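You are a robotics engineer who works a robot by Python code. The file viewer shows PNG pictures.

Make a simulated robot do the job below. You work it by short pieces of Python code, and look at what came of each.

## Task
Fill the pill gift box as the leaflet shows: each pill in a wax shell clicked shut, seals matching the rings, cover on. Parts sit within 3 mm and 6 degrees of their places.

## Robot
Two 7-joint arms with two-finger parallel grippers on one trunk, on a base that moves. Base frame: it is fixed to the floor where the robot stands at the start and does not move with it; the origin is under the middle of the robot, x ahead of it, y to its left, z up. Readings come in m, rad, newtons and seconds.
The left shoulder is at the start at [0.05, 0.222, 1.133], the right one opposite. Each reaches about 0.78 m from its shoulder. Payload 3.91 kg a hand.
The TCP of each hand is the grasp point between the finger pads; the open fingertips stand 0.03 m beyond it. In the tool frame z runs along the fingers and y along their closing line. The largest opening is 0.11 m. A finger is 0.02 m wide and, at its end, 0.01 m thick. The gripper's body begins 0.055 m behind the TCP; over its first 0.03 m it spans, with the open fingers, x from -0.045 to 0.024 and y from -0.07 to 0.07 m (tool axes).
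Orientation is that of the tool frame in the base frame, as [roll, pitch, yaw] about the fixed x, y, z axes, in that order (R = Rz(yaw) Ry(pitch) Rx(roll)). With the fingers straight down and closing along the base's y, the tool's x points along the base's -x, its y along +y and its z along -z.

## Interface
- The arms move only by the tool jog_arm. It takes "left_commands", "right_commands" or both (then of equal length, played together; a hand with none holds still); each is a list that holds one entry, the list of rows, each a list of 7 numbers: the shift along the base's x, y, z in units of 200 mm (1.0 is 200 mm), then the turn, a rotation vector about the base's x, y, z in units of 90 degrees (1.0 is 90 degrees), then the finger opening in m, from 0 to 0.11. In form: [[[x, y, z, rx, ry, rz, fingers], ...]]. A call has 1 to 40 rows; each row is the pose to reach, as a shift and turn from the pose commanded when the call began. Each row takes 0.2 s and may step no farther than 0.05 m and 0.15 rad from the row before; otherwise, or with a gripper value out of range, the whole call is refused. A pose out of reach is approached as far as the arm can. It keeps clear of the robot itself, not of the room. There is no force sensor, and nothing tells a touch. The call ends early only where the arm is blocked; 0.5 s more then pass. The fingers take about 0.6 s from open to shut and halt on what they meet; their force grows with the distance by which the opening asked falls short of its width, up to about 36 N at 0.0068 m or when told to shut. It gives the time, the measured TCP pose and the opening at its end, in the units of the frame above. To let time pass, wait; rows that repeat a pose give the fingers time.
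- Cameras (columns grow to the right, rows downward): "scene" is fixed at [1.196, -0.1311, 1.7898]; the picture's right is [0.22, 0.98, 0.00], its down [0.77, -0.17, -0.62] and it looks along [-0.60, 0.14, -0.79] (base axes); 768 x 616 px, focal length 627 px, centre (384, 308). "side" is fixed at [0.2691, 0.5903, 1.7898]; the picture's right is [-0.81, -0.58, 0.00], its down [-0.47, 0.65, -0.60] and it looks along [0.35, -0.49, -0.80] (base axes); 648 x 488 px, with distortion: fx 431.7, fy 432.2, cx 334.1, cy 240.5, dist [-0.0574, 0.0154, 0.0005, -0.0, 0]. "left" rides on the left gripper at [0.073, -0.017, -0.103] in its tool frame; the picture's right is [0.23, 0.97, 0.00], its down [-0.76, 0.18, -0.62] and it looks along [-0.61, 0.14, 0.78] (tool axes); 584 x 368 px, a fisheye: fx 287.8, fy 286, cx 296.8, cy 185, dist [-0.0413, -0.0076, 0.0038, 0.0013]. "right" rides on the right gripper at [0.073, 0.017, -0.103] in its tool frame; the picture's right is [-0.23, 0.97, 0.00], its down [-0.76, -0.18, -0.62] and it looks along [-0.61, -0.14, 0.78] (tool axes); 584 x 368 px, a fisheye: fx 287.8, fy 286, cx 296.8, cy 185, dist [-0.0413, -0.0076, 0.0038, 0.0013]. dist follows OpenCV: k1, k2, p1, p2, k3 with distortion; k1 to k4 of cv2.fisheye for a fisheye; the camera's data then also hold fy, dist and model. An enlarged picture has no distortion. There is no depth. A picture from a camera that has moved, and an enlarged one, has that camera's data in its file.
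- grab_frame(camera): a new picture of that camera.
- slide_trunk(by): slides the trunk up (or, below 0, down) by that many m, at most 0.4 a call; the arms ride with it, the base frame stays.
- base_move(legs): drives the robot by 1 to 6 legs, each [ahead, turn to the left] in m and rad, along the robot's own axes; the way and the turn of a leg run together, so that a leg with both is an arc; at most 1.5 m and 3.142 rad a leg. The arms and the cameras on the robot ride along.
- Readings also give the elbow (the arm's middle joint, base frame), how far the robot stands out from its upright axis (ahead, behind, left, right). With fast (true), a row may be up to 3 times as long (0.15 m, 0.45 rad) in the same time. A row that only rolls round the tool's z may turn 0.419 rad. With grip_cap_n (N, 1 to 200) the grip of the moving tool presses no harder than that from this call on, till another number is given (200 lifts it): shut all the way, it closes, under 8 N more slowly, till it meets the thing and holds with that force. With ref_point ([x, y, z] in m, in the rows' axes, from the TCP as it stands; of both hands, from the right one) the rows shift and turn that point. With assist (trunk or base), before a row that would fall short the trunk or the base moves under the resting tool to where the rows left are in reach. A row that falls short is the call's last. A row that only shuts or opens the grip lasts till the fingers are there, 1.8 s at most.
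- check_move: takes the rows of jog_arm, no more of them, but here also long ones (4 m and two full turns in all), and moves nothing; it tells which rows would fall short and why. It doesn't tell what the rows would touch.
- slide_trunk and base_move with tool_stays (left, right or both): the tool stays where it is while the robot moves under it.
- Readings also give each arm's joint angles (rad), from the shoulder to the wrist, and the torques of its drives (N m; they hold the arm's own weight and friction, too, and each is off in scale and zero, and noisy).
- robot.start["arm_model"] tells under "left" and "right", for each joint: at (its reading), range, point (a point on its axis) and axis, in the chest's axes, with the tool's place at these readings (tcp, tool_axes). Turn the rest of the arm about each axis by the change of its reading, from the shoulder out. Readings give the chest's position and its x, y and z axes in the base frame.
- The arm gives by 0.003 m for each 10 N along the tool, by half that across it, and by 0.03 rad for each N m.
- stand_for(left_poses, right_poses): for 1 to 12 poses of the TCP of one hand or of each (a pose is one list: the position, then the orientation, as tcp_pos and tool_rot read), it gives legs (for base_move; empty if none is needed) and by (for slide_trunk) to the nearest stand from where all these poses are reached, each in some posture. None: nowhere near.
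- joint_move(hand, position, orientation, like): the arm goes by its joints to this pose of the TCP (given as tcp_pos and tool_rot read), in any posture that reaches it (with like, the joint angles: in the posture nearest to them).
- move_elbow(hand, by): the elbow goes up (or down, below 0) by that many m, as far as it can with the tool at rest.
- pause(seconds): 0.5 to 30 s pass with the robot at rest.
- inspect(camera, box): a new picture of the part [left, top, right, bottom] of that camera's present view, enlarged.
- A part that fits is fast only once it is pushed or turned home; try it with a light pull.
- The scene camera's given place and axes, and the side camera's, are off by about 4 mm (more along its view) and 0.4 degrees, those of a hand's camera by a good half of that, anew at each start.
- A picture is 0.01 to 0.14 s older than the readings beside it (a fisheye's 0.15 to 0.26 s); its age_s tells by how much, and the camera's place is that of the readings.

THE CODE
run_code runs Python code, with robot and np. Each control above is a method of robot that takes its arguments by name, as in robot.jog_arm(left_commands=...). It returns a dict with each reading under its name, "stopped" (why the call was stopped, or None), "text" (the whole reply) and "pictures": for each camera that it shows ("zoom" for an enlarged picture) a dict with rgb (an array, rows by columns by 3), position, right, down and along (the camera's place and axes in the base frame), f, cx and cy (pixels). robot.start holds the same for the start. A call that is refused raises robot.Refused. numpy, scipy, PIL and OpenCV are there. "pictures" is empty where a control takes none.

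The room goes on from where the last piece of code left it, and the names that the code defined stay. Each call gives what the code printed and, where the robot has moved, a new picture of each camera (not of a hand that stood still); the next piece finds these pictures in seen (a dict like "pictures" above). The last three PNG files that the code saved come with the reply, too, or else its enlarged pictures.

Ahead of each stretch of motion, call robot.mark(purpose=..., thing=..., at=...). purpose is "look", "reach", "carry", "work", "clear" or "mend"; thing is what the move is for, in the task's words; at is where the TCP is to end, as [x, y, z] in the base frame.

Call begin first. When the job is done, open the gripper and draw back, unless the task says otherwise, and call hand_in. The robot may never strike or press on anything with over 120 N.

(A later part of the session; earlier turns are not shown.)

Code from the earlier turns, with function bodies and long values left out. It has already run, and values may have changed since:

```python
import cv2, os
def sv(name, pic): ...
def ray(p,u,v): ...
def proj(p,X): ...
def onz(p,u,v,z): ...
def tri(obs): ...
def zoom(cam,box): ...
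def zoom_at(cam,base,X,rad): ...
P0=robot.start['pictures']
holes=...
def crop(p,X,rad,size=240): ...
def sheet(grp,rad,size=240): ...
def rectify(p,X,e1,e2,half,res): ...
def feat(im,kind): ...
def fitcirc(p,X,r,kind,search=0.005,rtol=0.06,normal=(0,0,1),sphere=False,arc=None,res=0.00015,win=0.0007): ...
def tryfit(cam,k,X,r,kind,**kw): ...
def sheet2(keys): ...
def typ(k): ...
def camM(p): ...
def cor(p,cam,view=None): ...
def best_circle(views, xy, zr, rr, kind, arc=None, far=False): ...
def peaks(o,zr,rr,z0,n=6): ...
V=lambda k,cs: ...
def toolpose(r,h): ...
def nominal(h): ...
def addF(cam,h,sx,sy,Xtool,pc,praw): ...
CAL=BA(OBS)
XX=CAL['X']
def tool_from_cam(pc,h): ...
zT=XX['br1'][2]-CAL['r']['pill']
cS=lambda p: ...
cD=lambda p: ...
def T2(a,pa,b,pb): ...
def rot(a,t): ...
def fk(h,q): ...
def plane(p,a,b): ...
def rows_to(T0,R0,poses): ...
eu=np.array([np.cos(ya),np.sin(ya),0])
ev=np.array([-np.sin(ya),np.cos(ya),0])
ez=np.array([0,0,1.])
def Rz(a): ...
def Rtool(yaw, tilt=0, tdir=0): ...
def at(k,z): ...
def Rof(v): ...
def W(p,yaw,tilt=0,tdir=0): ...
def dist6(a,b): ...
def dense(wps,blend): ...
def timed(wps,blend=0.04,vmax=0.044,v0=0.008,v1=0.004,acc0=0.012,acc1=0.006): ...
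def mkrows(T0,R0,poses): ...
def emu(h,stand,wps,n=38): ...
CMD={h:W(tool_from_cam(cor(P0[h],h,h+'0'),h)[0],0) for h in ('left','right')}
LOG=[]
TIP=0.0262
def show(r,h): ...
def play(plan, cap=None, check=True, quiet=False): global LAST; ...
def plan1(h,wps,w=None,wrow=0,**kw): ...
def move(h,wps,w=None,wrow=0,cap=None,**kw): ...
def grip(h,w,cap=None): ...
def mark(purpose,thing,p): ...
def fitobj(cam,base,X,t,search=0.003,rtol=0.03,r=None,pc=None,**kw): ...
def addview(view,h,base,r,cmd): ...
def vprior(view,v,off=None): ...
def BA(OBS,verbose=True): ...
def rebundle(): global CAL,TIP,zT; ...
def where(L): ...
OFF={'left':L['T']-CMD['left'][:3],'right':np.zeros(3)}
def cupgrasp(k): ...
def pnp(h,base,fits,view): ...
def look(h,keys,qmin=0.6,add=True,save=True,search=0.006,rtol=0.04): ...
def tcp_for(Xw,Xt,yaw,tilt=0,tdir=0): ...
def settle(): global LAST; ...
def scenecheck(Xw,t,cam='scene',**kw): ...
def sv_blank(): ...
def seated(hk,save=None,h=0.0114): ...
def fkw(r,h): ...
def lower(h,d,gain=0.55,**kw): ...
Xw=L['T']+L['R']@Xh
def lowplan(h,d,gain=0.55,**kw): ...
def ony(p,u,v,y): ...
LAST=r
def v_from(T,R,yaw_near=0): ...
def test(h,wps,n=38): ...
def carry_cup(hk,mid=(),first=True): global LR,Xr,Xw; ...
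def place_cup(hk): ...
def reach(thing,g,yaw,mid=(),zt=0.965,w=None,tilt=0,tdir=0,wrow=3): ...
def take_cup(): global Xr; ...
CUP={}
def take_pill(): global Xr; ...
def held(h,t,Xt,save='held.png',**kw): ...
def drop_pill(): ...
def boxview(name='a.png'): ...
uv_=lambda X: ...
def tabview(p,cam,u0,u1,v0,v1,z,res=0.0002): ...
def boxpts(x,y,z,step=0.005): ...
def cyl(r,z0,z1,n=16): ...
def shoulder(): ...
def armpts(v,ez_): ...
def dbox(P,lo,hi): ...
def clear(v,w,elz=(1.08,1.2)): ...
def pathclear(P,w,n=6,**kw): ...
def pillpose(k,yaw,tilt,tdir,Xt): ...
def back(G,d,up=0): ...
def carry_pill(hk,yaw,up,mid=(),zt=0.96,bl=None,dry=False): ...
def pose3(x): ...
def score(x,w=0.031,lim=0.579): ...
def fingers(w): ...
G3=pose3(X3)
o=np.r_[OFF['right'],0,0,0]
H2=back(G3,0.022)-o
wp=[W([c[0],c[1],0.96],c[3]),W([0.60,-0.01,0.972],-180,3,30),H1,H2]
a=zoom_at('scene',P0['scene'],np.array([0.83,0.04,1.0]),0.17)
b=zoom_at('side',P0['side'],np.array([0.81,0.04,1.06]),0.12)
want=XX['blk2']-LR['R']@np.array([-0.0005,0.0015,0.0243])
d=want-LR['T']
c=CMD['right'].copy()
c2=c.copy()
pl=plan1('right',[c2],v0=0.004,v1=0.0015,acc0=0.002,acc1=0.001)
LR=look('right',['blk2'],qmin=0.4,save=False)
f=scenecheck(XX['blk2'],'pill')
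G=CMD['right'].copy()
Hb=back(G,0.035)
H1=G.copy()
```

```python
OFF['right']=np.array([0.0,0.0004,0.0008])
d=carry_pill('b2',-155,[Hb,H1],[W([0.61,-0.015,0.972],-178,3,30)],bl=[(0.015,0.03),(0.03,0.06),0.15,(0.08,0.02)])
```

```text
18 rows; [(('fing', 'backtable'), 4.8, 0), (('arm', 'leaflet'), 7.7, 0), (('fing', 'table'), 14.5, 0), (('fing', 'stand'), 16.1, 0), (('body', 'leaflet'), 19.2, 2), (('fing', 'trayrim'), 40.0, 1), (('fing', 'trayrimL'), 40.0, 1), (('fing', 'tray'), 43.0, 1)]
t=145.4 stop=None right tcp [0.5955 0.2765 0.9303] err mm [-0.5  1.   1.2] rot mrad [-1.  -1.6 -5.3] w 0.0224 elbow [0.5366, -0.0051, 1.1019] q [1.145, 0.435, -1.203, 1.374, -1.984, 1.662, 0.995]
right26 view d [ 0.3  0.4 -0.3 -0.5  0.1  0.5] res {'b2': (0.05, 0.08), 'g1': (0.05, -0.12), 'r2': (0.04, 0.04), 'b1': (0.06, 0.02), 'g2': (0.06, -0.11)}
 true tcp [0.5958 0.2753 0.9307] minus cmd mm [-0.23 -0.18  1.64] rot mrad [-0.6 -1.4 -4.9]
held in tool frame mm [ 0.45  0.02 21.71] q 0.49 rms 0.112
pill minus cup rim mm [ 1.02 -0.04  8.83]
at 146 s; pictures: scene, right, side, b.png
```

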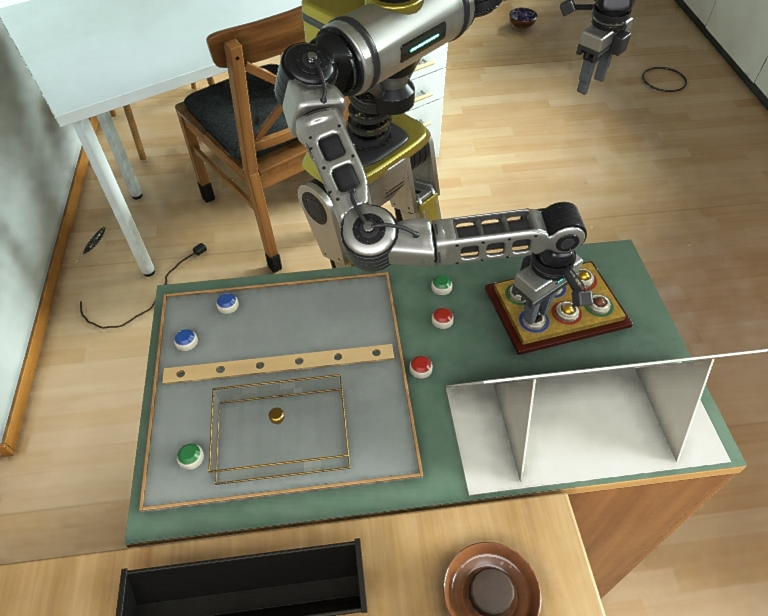

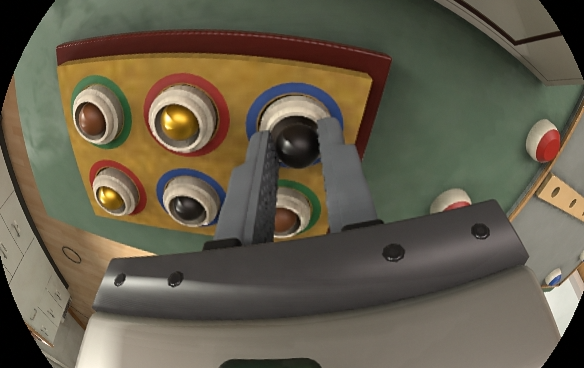

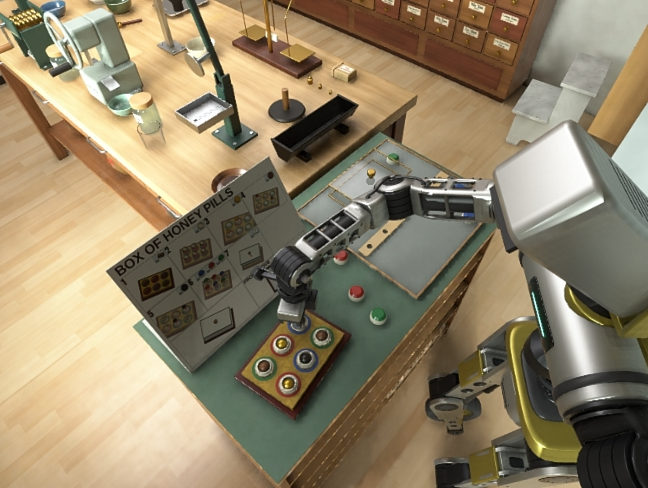

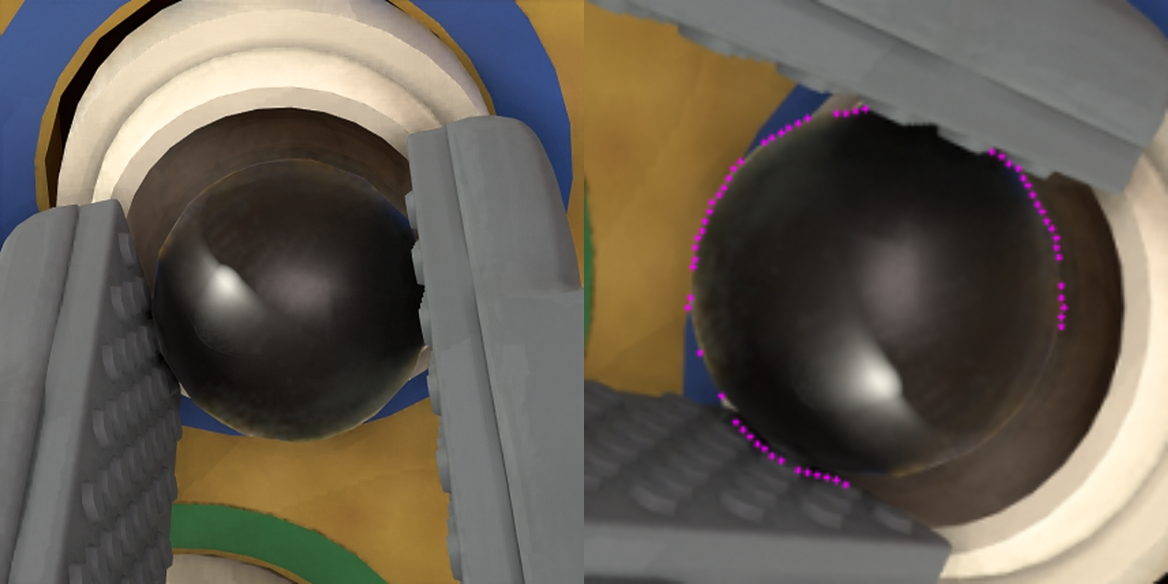

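```python
c=CMD['right'].copy(); mark('clear','honey pill',c[:3]+[0,0,0.03]); grip('right',0.053)
YC=-132
SEAL=XX['R1'][2]-zT; print('seal edge above base',SEAL)
def capgrasp(k): return XX[k]+[0,0,-SEAL+0.0022+TIP]
reach('red wax shell cap',capgrasp('R1'),YC,zt=0.958)
settle()
LR=look('right',['R1','R2','G1','b2','g1'],qmin=0.5)
print('cap in tool mm',LR['R'].T@(XX['R1']-LR['T'])*1e3,'tips above table',(LR['T'][2]-TIP-zT)*1e3)
boxview()
```

```text
t=146.4 stop=None right tcp [0.5954 0.2766 0.9301] err mm [-0.6  1.1  1. ] rot mrad [-0.5 -0.3 -0.3] w 0.0534 elbow [0.5366, -0.0051, 1.1019] q [1.145, 0.435, -1.203, 1.374, -1.984, 1.66, 0.991]
seal edge above base 0.013539665110625765
t=148.7 stop=None right tcp [0.5371 0.1253 0.8929] err mm [-1.9  2.7  0.9] rot mrad [-4.6 -0.7  1.2] w 0.0534 elbow [0.515, -0.1609, 1.0984] q [0.913, 0.941, -1.223, 1.99, -1.993, 1.543, 0.73]
G1 weak 0.37
b2 weak 0.36
right27 view d [ 0.4 -0.8  0.8  0.3 -0.2  0. ] res {'R1': (0.06, 0.11), 'R2': (0.03, 0.09), 'g1': (0.05, -0.03)}
 true tcp [0.5373 0.1244 0.8936] minus cmd mm [-1.68  1.74  1.57] rot mrad [-2.6 -1.6  1.1]
cap in tool mm [ 0.1398  2.1015 17.1445] tips above table 2.971773718636772
at 149 s; pictures: scene, right, side, fit.png, a.png
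```

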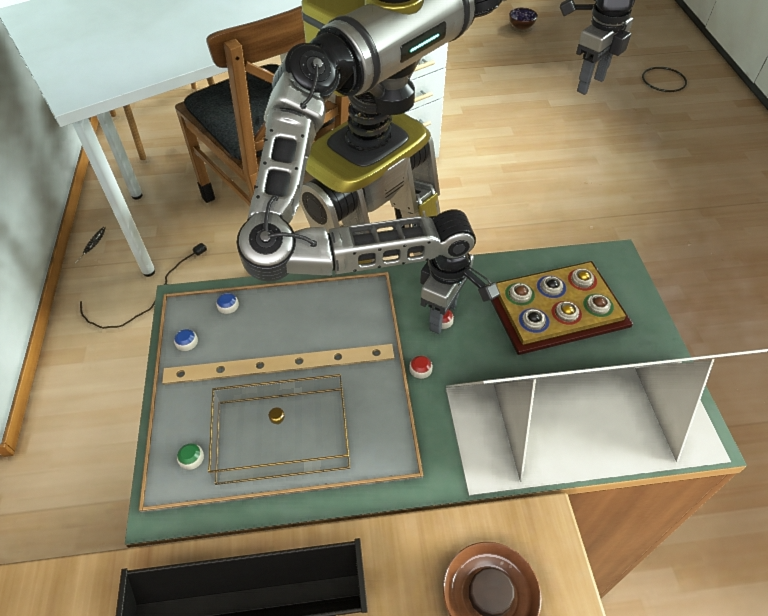

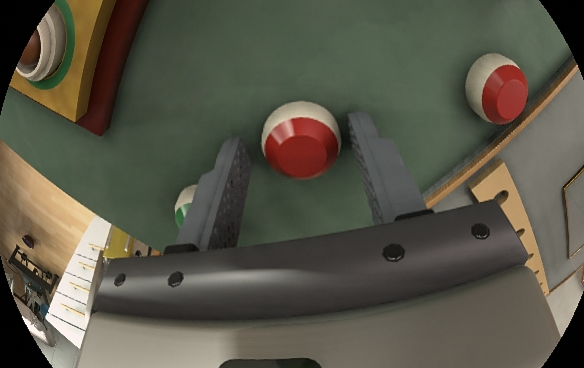

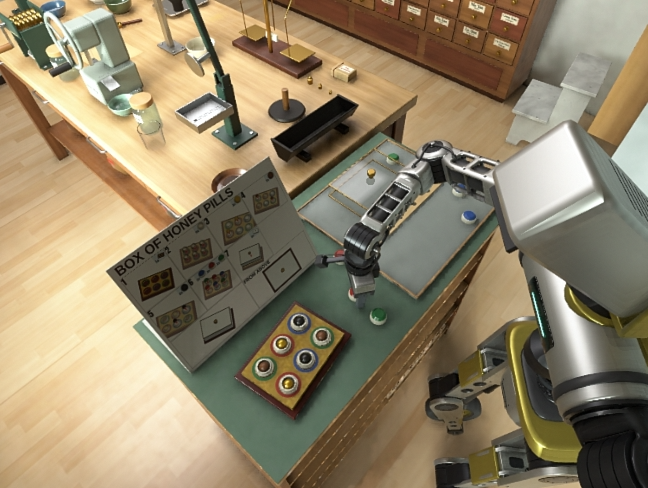

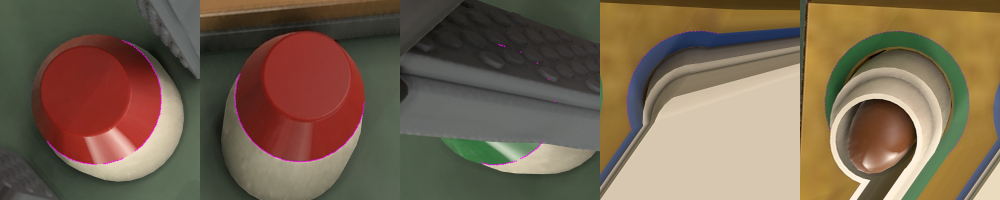

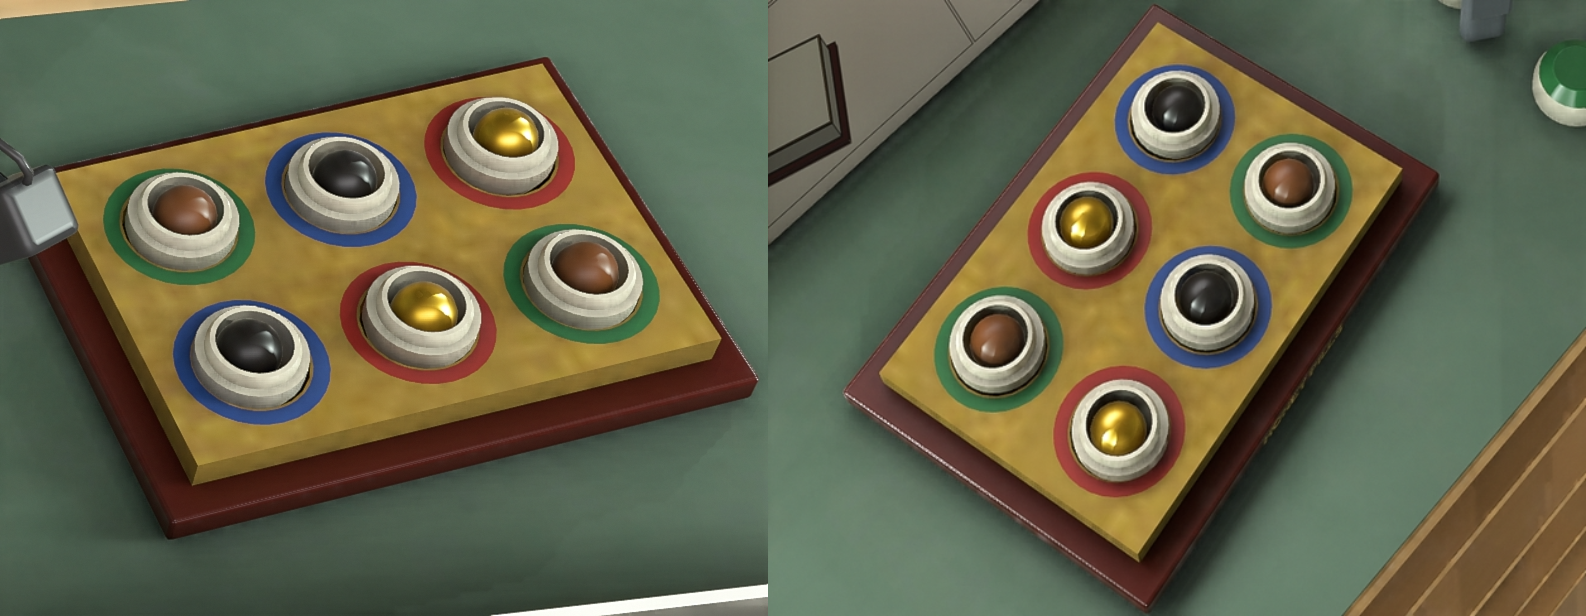

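```python
for hk in holes: print(hk,np.round((CUP[hk]-XX[hk])*1e3,2),end=' '); CUP[hk]=seated(hk,h=0.0117)
def held_cap(h='right',Xt=None,save='b.png'):
    base=robot.grab_frame(camera=h)['pictures'][h]; bc=cor(base,h); T,R=tool_from_cam(bc,h)
    Xt=np.array([0,0,0.017]) if Xt is None else Xt
    f=fitobj(h,base,T+R@Xt,'cap',search=0.003,rtol=0.03,arc=2.0)
    c=camM(base).T@(f['C']-base['position']); c*=(CAL['r']['cap']+0.0001)/f['r']; X=R.T@(bc['position']+camM(bc)@c-T)
    g=fitcirc(f['pic'],f['C']+(np.array(base['position'])-f['C'])*0+[0,0,0.0048],0.0108,'any',search=0.0012,rtol=0.06,win=0.0005)
    top=R.T@(g['C']-f['C'])
    print('cap seal centre in tool mm',np.round(X*1e3,2),'q',round(f['q'],2),'top disc offset mm',np.round(top*1e3,2),'r',round(g['r']*1e3,2),'q',round(g['q'],2))
    if save: sv(save,np.hstack([f['pic']['rgb'],cv2.resize(f['vis'],(584,584)),cv2.resize(g['vis'],(584,584))]))
    return X
_=held_cap(Xt=np.array([0,0.002,0.017]),save=None)
grip('right',0.0,cap=25)
Xr=held_cap()
```

```text
g1 [ 0.1   0.28 11.73] scene 0.99 [0.04 0.36 0.  ] side 1.0 [0.31 0.35 0.  ] | rim minus ring mm [ 0.22  0.34 11.87]
b1 [ 0.38 -0.46 11.61] scene 0.98 [ 0.27 -0.46  0.  ] side 1.0 [ 0.56 -0.53  0.  ] | rim minus ring mm [ 0.46 -0.52 11.9 ]
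r1 [-1.34  0.06 11.79] scene 1.0 [-1.35  0.18  0.  ] side 1.0 [-1.26  0.18  0.  ] | rim minus ring mm [-1.3   0.17 11.76]
b2 [-0.05 -1.16 11.67] scene 0.95 [-0.13 -1.15  0.  ] side 0.99 [ 0.14 -1.25  0.  ] | rim minus ring mm [ 0.04 -1.21 11.9 ]
r2 [-0.14  0.48 11.61] scene 1.0 [-0.06  0.45  0.  ] side 1.0 [0.01 0.51 0.  ] | rim minus ring mm [-0.02  0.48 11.72]
g2 [ 0.42 -0.7  11.71] scene 1.0 [ 0.43 -0.55  0.  ] side 1.0 [ 0.67 -0.6   0.  ] | rim minus ring mm [ 0.58 -0.61 11.87]
cap seal centre in tool mm [ 0.11  2.01 17.2 ] q 0.88 top disc offset mm [-0.79 -0.16 -4.8 ] r 12.25 q 0.88
t=150.6 stop=None right tcp [0.5371 0.1254 0.8933] err mm [-1.9  2.8  1.3] rot mrad [-3.1 -2.   1.2] w 0.0381 elbow [0.515, -0.1609, 1.0984] q [0.913, 0.941, -1.222, 1.991, -1.993, 1.545, 0.73]
cap seal centre in tool mm [ 0.7  -0.04 16.48] q 0.9 top disc offset mm [-0.71 -0.18 -4.8 ] r 12.27 q 0.88
at 151 s; pictures: scene, right, side, b.png
```

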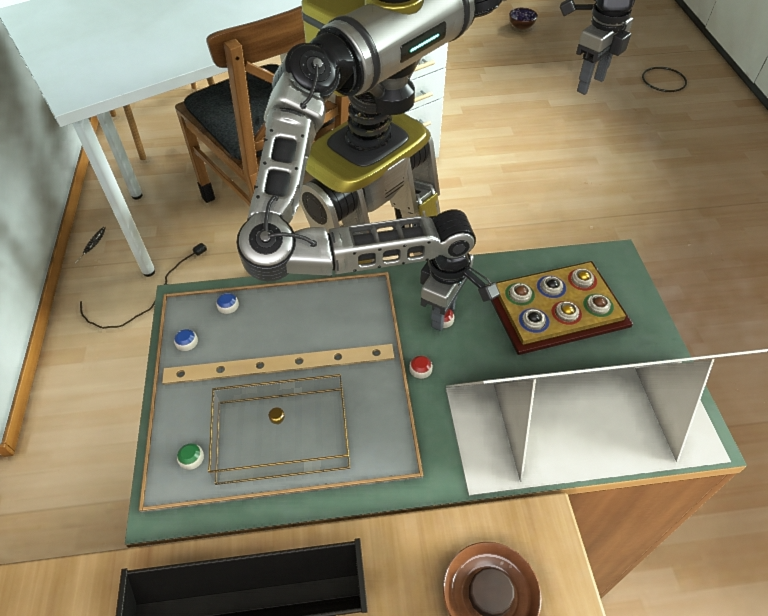

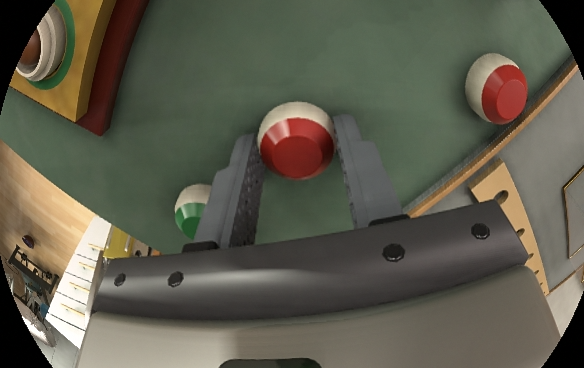

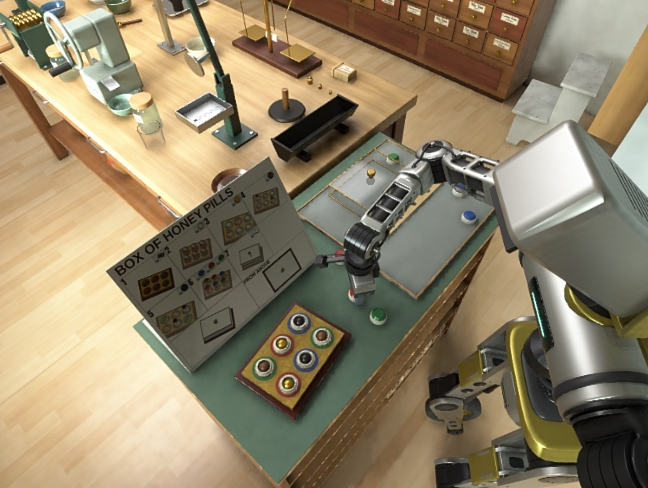

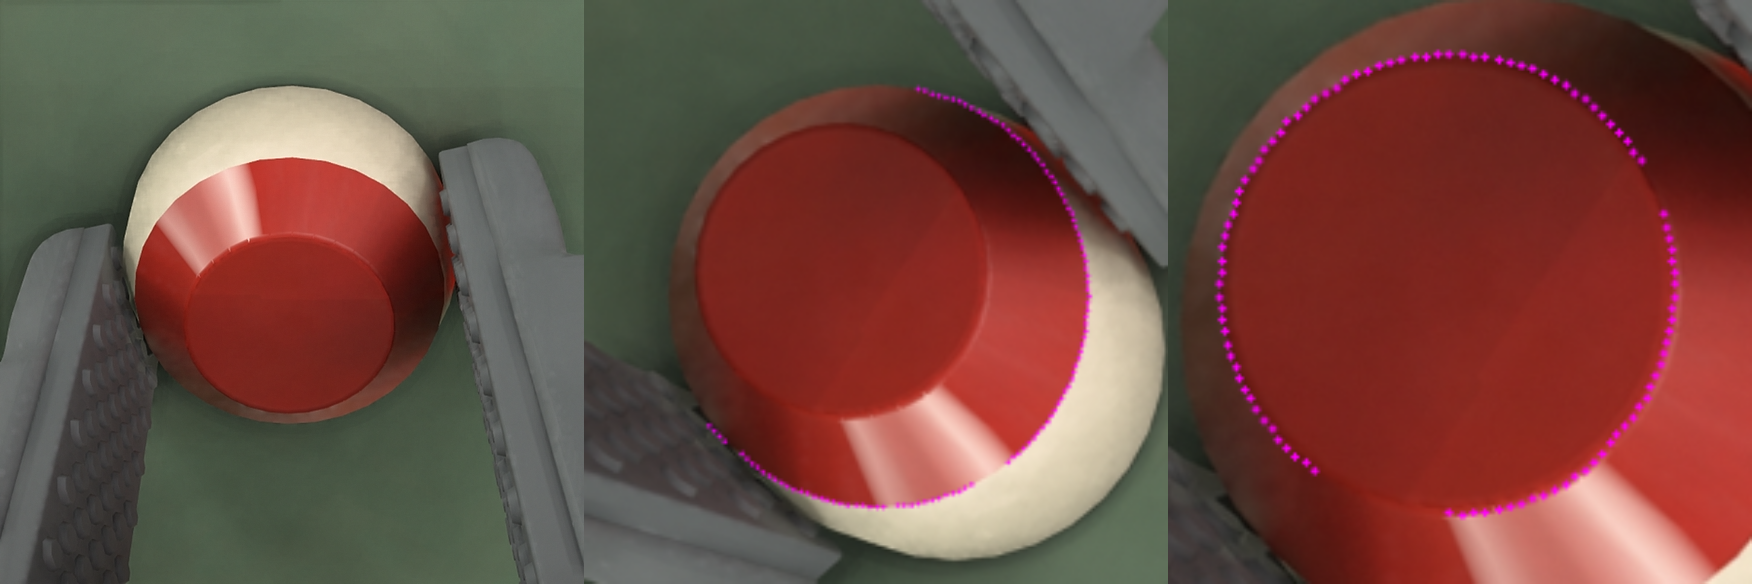

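```python
SEAT=0.0086
def carry_cap(hk,mid=(),zt=0.962,yaw=None,bl0=(0.035,0.08)):
    global Xr,Xw,LR
    yaw=YC if yaw is None else yaw
    o=OFF['right']; hov=tcp_for(CUP[hk]+[0,0,SEAL+0.004],Xr,yaw)
    c=CMD['right']; up=c.copy(); up[2]=zt
    wp=[up]+list(mid)+[W(np.r_[(hov-o)[:2],zt],yaw),W(hov-o,yaw)]
    pl=plan1('right',wp,blend=[bl0]+[0.12]*len(mid)+[(0.08,0.022)]); pathclear(pl[0],0.04,n=5)
    mark('carry','wax shell cap',tcp_for(CUP[hk]+[0,0,SEAT],Xr,yaw)); play({'right':pl})
    measure_cap(hk)
def measure_cap(hk,wait=True,save='b.png'):
    global Xr,Xw,LR
    if wait: settle()
    near=sorted(holes,key=lambda k:np.linalg.norm(XX[k]-XX[hk]))[:5]
    LR=look('right',near,qmin=0.35,save=False,add=False)
    Xr=held_cap(Xt=Xr,save=None); Xw=LR['T']+LR['R']@Xr
    print('seal minus cup rim mm',np.round((Xw-CUP[hk])*1e3,2),'w',LAST['right_width'],'torques',LAST['right_joint torques'])
    p=zoom_at('right',LR['base'],Xw-[0,0,0.012],0.032); a=zoom_at('scene',P0['scene'],Xw,0.03); b=zoom_at('side',P0['side'],Xw,0.03)
    if save: sv(save,np.hstack([p['rgb'],crop(cor(a,'scene'),Xw-[0,0,0.008],0.04,584),crop(cor(b,'side'),Xw-[0,0,0.008],0.04,584)]))
OFF['right']=np.array([0.0,0.0004,0.0011])
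carry_cap('r2')
```

```text
11 rows; [(('fing', 'table'), 15.1, 0), (('fing', 'trayrimL'), 60.1, 0), (('fing', 'tray'), 60.8, 0), (('fing', 'leaflet'), 90.3, 10), (('fing', 'stand'), 90.4, 10)]
t=153.3 stop=None right tcp [0.5929 0.341  0.9346] err mm [1.4 1.  1.5] rot mrad [-3.1 -2.   1.2] w 0.0381 elbow [0.5221, 0.0616, 1.1168] q [1.232, 0.209, -1.253, 1.075, -1.981, 1.62, 0.543]
right28 view d [-0.1  0.9 -0.5 -0.9 -0.3  0.4] res {'r2': (0.06, 0.02), 'b2': (0.03, 0.04), 'b1': (0.08, 0.04), 'g2': (0.06, -0.06), 'g1': (0.08, -0.01)}
 true tcp [0.5935 0.3405 0.9343] minus cmd mm [1.96 0.48 1.18] rot mrad [-2.1 -2.3  1.4]
cap seal centre in tool mm [ 0.69 -0.07 16.59] q 0.83 top disc offset mm [-0.68 -0.14 -4.8 ] r 12.19 q 0.83
seal minus cup rim mm [ 1.97  0.06 17.51] w 0.0381 torques [15.91, -0.04, 4.88, 1.1, -0.28, 0.07, -0.11]
at 154 s; pictures: scene, right, side, b.png
```

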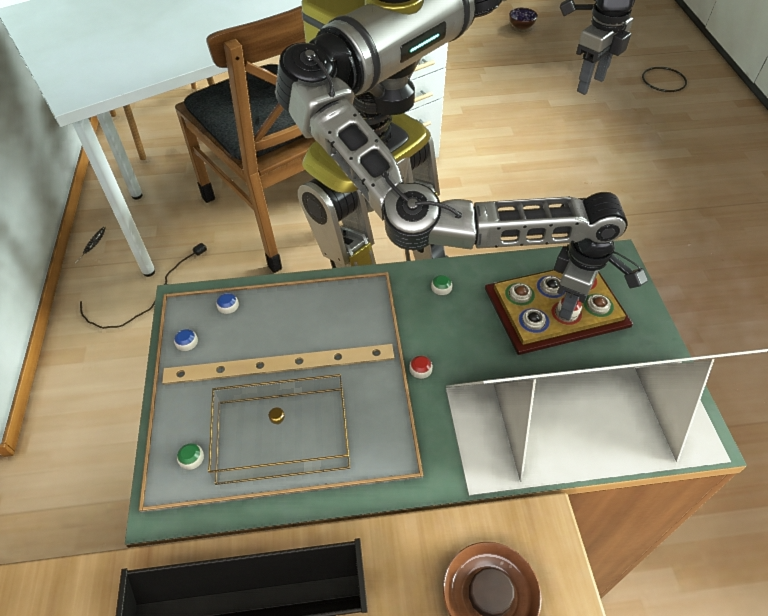

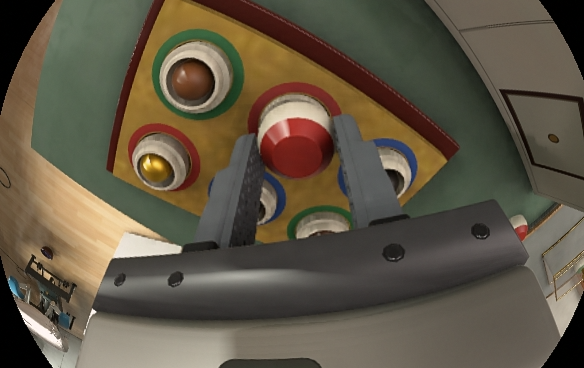

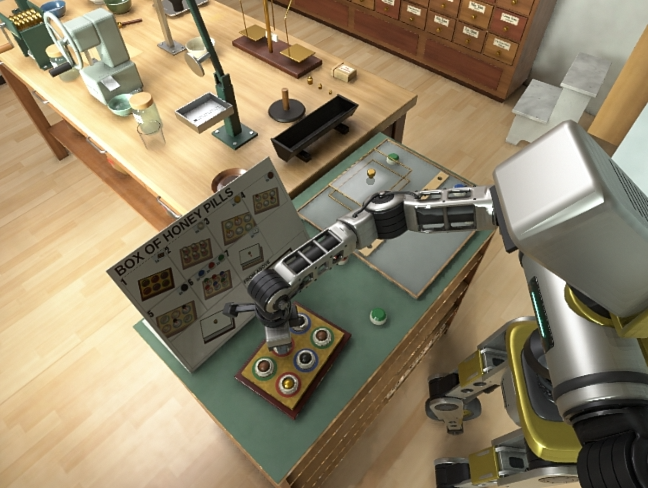

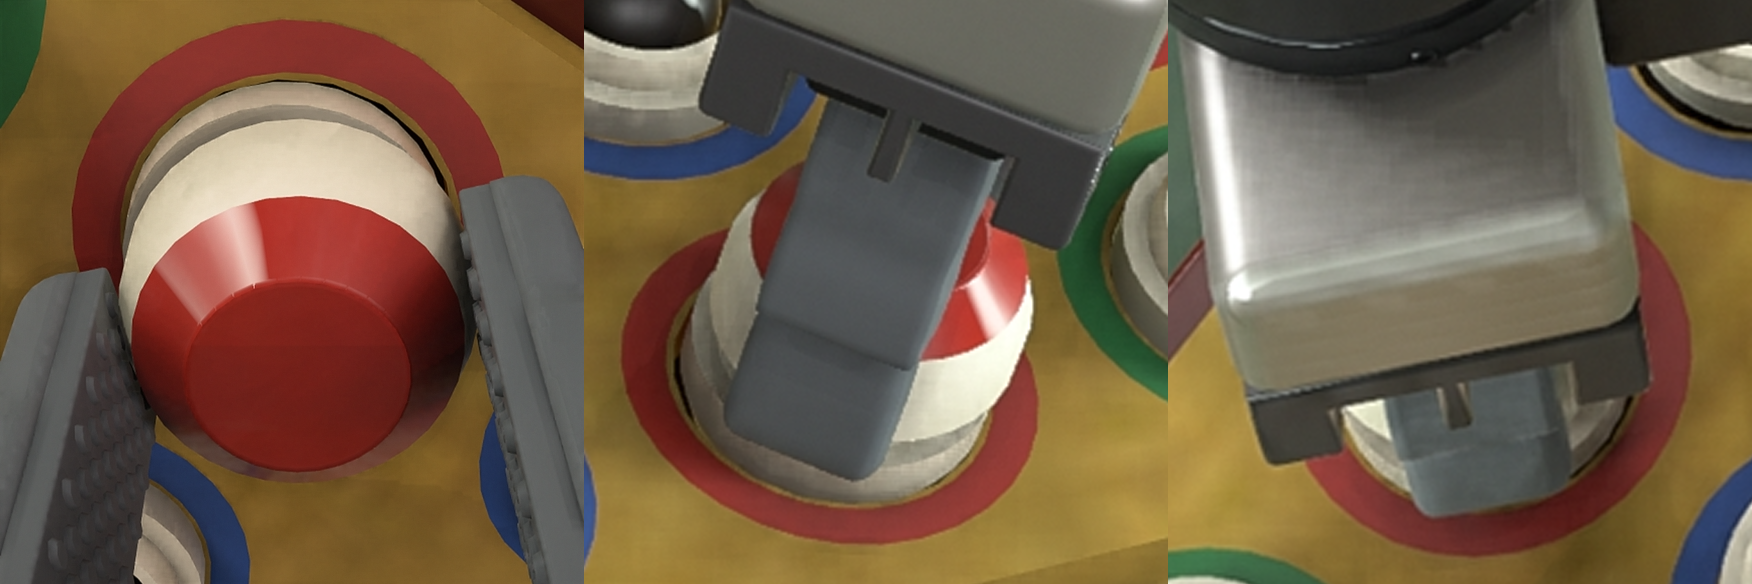

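```python
lower('right',CUP['r2']+[0,0,SEAT+0.002]-Xw,gain=0.7,acc0=0.002,acc1=0.0012,v0=0.003,v1=0.0015)
measure_cap('r2')
```

```text
t=154.6 stop=None right tcp [0.5918 0.3406 0.9278] err mm [1.6 0.6 1.6] rot mrad [-3.1 -2.   1.2] w 0.0381 elbow [0.5209, 0.061, 1.1147] q [1.218, 0.209, -1.258, 1.079, -1.988, 1.607, 0.548]
right29 view d [ 1.2 -0.   0.  -0.6  0.2 -0.3] res {'r2': (0.06, 0.03), 'b2': (0.07, 0.04), 'b1': (0.1, 0.07), 'g2': (0.06, -0.06), 'g1': (0.14, 0.03)}
 true tcp [0.5908 0.3403 0.9273] minus cmd mm [0.66 0.26 1.05] rot mrad [-1.9 -2.4  1.2]
cap seal centre in tool mm [ 0.66 -0.12 16.7 ] q 0.82 top disc offset mm [-0.68 -0.15 -4.8 ] r 12.18 q 0.83
seal minus cup rim mm [-0.76 -0.2  10.37] w 0.0381 torques [15.32, 0.39, 4.84, 0.83, -0.24, 0.16, -0.13]
at 155 s; pictures: scene, right, side, b.png
```

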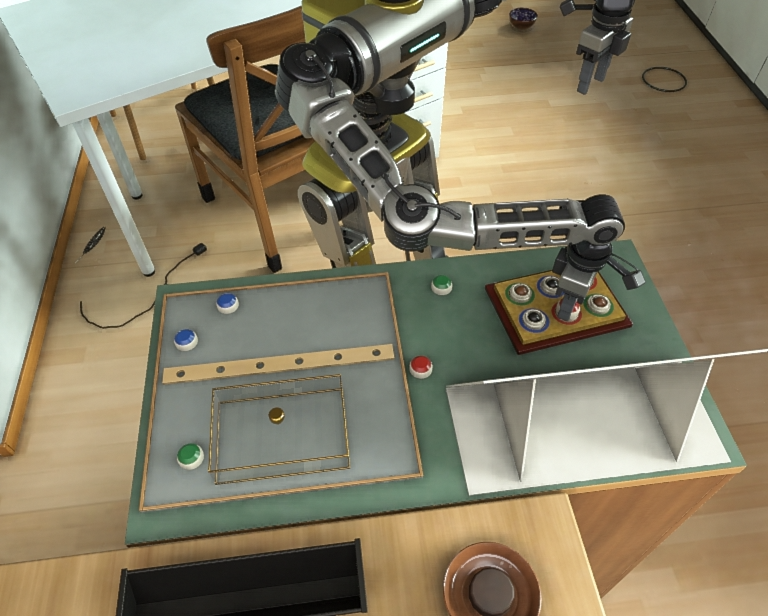

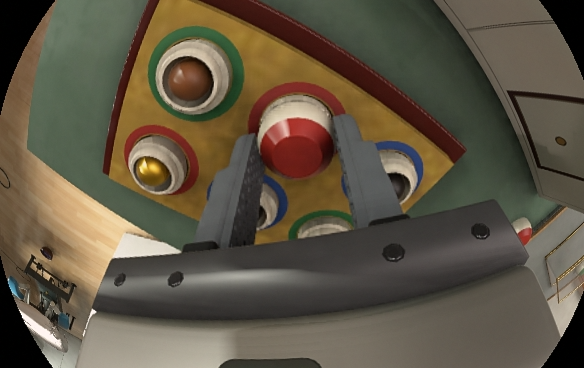

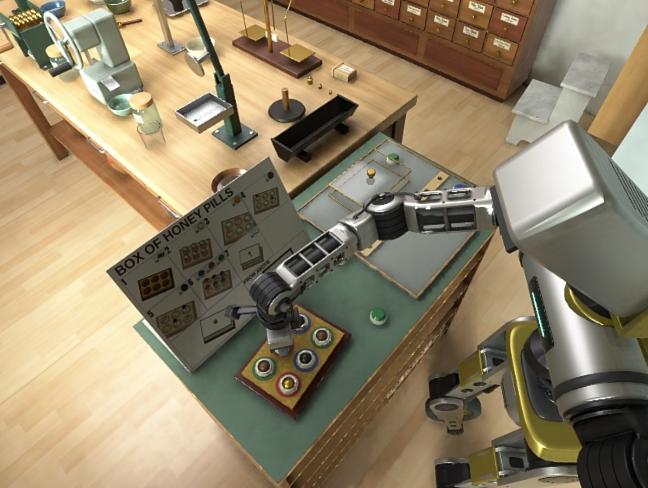

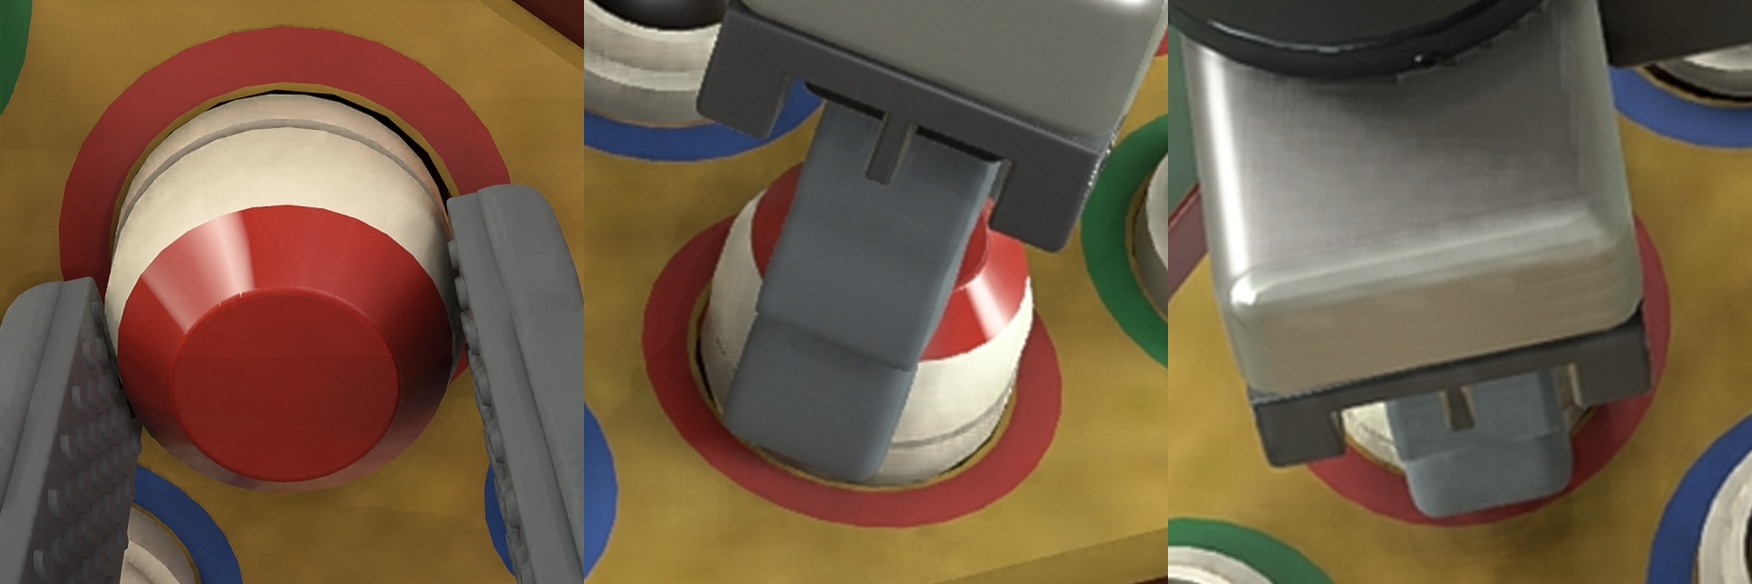

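```python
c0=CMD['right'].copy(); mark('work','wax shell cap',c0[:3]-[0,0,0.002])
P=np.array([c0+[0.0001*i/2,0,-z,0,0,0] for i,z in enumerate((0.0017,0.0034,0.0051,0.0068))])
play({'right':(P,np.zeros(len(P)))},check=False)
measure_cap('r2')
```

```text
t=156.1 stop=None right tcp [0.5896 0.3412 0.925 ] err mm [-0.7  1.2  5.6] rot mrad [-0.1 -6.1  0.2] w 0.0381 elbow [0.5197, 0.062, 1.1145] q [1.216, 0.204, -1.26, 1.07, -1.99, 1.6, 0.545]
right30 view d [-0.7  0.3  0.8  1.1 -1.1  1.1] res {'r2': (0.06, 0.05), 'b2': (0.06, 0.06), 'b1': (0.06, 0.07), 'g2': (0.06, -0.06), 'g1': (0.07, -0.04)}
 true tcp [0.5907 0.3412 0.9259] minus cmd mm [0.43 1.15 6.43] rot mrad [-0.5 -4.5  1.2]
cap seal centre in tool mm [ 0.74 -0.07 16.63] q 0.8 top disc offset mm [-0.72 -0.14 -4.8 ] r 12.23 q 0.82
seal minus cup rim mm [-0.72  0.75  9.01] w 0.0381 torques [10.81, -0.02, 2.67, 0.08, -0.21, -0.35, -0.1]
at 157 s; pictures: scene, side, b.png
```

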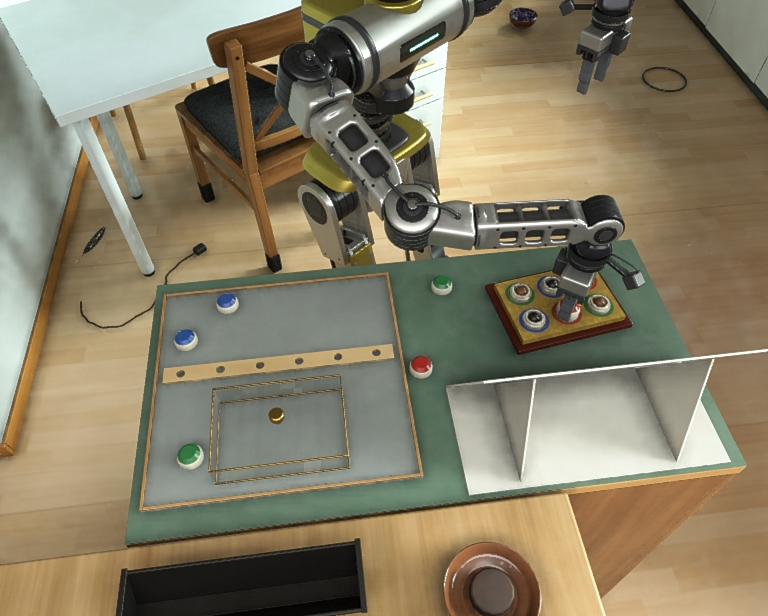

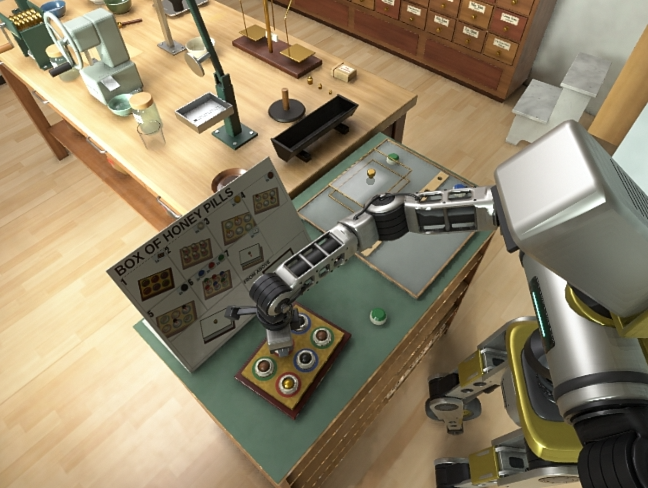

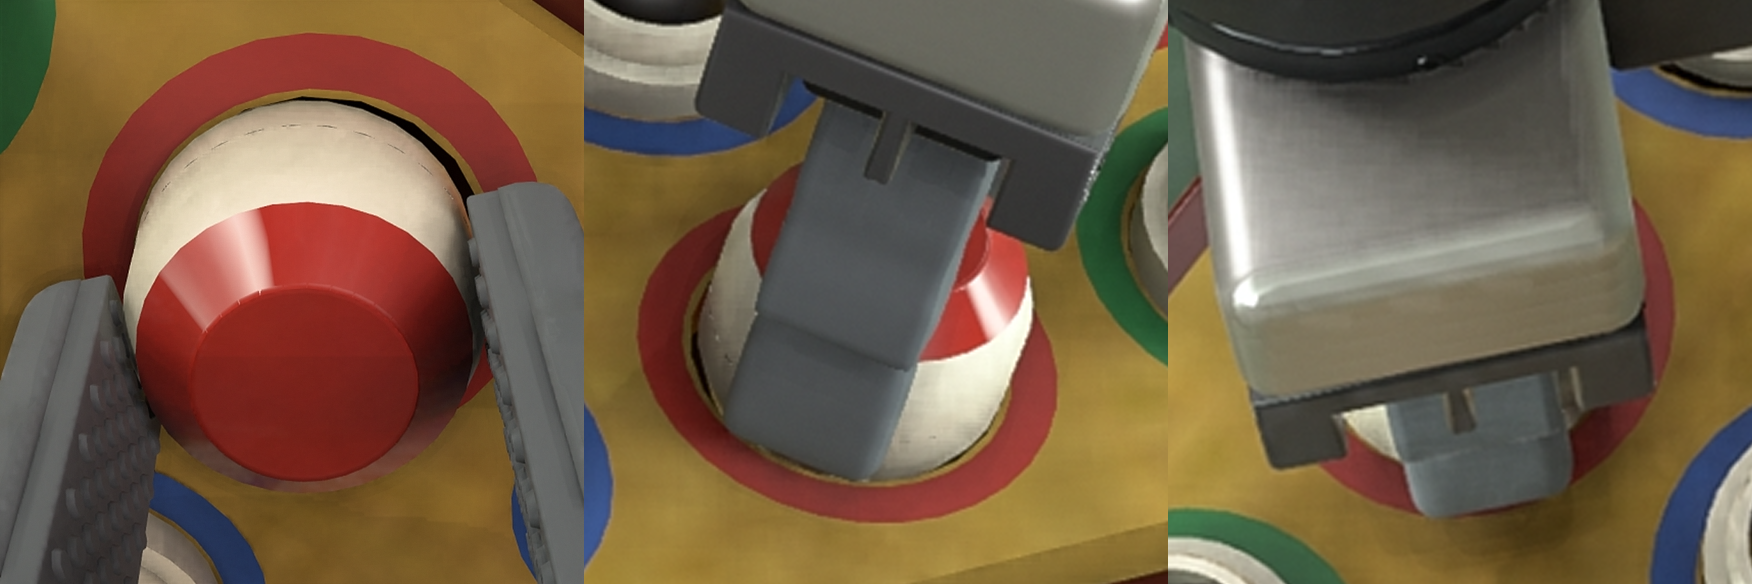

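```python
c0=CMD['right'].copy(); mark('work','wax shell cap',c0[:3]+[0,0,0.009])
P=np.array([c0+[0.0003*i/2,-0.0003*i/2,z,0,0,0] for i,z in enumerate((0.003,0.006,0.0086))])
play({'right':(P,np.zeros(len(P)))},check=False)
measure_cap('r2')
```

```text
t=157.7 stop=None right tcp [0.5918 0.341  0.928 ] err mm [ 1.2  1.3 -0. ] rot mrad [-3.2 -0.6  1.2] w 0.0381 elbow [0.5203, 0.0628, 1.1145] q [1.222, 0.208, -1.26, 1.079, -1.984, 1.609, 0.55]
right31 view d [ 2.3 -0.5 -0.4 -0.1 -1.2 -0.8] res {'r2': (0.02, 0.05), 'b2': (0.05, 0.07), 'b1': (0.09, 0.05), 'g2': (0.06, -0.06), 'g1': (0.05, -0.04)}
 true tcp [0.5904 0.3405 0.929 ] minus cmd mm [-0.17  0.82  0.94] rot mrad [-2.3 -2.5  1.6]
cap seal centre in tool mm [ 0.74 -0.06 16.65] q 0.84 top disc offset mm [-0.74 -0.15 -4.8 ] r 12.23 q 0.83
seal minus cup rim mm [-1.04  0.08 12.11] w 0.0381 torques [15.77, 0.44, 4.91, 1.03, -0.29, 0.05, -0.11]
at 158 s; pictures: scene, right, side, b.png
```

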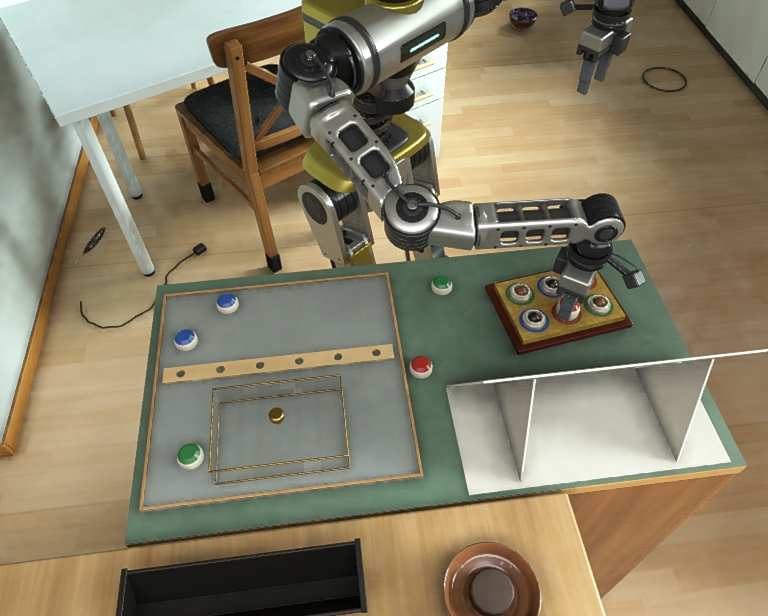

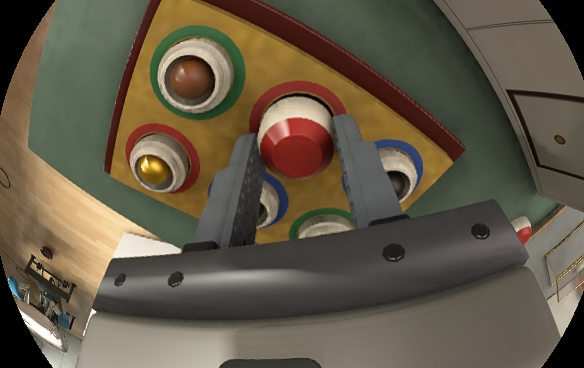

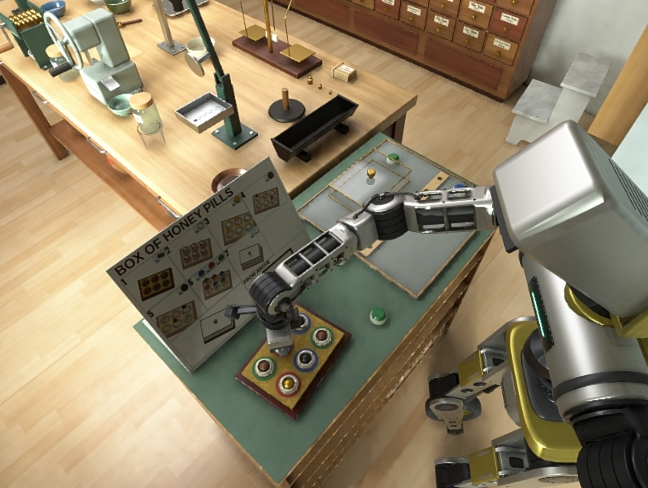

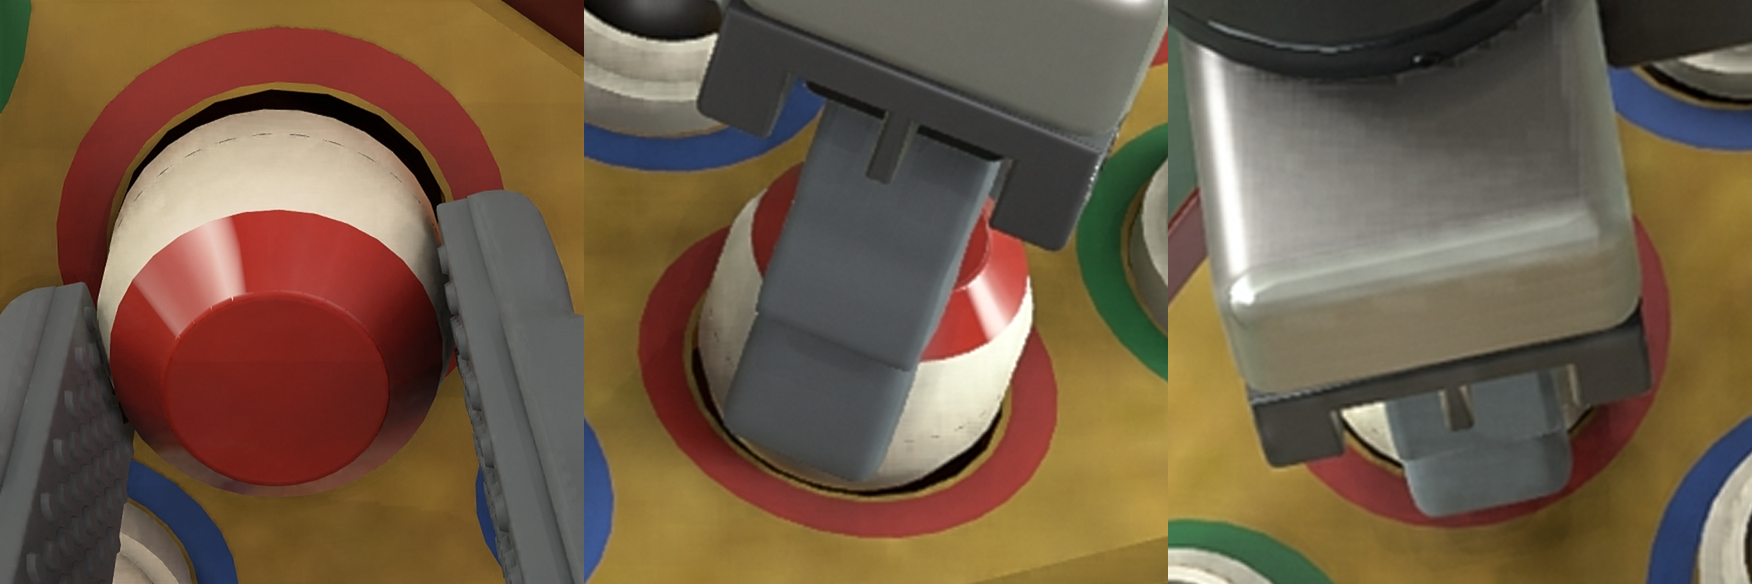

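```python
SEAT=0.009
def set_back(hk):
    d=XX[hk]+[0,0,0.0118+SEAT]-Xw; c0=CMD['right'].copy(); mark('carry','wax shell',c0[:3]+d)
    d[:2]*=0.45; d[2]-=0.0003
    P=np.array([c0+np.r_[d*s,0,0,0] for s in (0.55,1.0)]); play({'right':(P,np.zeros(2))},check=False,quiet=True)
    mark('clear','wax shell',CMD['right'][:3]+[0,0,0.04]); grip('right',0.053)
def reach_cap(k,thing,yaw,mid=(),zt=0.965,keys=()):
    global LR
    g=capgrasp(k); o=OFF['right']; c=CMD['right'].copy(); up=c.copy(); up[2]=zt
    pl=plan1('right',[up]+list(mid)+[W([g[0]-o[0],g[1]-o[1],zt-0.003],yaw),W(g-o,yaw)],blend=[(0.02,0.08)]+[0.12]*len(mid)+[(0.08,0.03)])
    pathclear(pl[0],0.053,n=6); mark('reach',thing,g); play({'right':pl}); settle()
    LR=look('right',[k]+list(keys),qmin=0.5,save=False,add=False)
    print('cap in tool mm',LR['R'].T@(XX[k]-LR['T'])*1e3,'tips above its base',(LR['T'][2]-TIP-XX[k][2]+SEAL)*1e3)
def shell(hk):
    X=XX[hk]+[0,0,0.0118+SEAT]; obs=[]
    for cam in ('scene','side'):
        f=fitobj(cam,P0[cam],X,'cap',search=0.004); pc=cor(f['pic'],cam); uv=proj(f['pic'],f['C'])[0]
        if f['q']>0.5: obs.append((pc,*uv))
        else: print(cam,'weak',end=' ')
    if len(obs)==2: X,e=tri(obs); print(hk,'seal minus ring mm',np.round((X-XX[hk])*1e3,2),'miss',round(e[0]*1e3,2))
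    return X
set_back('r2')
OFF['right']=np.array([-0.0003,0.0006,0.0009])
reach_cap('R2','red wax shell cap',-97)
shell('r2'); boxview()
```

```text
t=159.4 stop=None right tcp [0.5912 0.3401 0.9254] err mm [0.1 0.6 0.7] rot mrad [-1.7 -1.9 -0.8] w 0.053 elbow [0.5206, 0.0633, 1.1155] q [1.216, 0.208, -1.262, 1.073, -1.988, 1.6, 0.545]
13 rows; [(('fing', 'table'), 1.3, 12), (('fing', 'tray'), 17.8, 12), (('fing', 'trayrimL'), 17.8, 11), (('body', 'leaflet'), 24.0, 12), (('fing', 'stand'), 27.2, 12), (('fing', 'leaflet'), 27.3, 12)]
t=162.4 stop=None right tcp [0.6317 0.055  0.8925] err mm [-1.4 -0.9  0.5] rot mrad [ 2.8 -2.  -4.6] w 0.053 elbow [0.5084, -0.2047, 1.1311] q [0.963, 1.11, -1.222, 1.754, -1.866, 1.415, -0.246]
right32 view d [ 0.8  0.8  0.   0.6 -0.4  1.2] res {'R2': (0.02, 0.01)}
 true tcp [0.6313 0.0551 0.8922] minus cmd mm [-1.8  -0.83  0.27] rot mrad [ 3.3 -3.2 -4.4]
cap in tool mm [ 1.5518  1.2606 15.749 ] tips above its base 1.5730890491498783
r2 seal minus ring mm [ 0.37 -0.14 20.95] miss 0.04
at 163 s; pictures: scene, right, side, a.png
```

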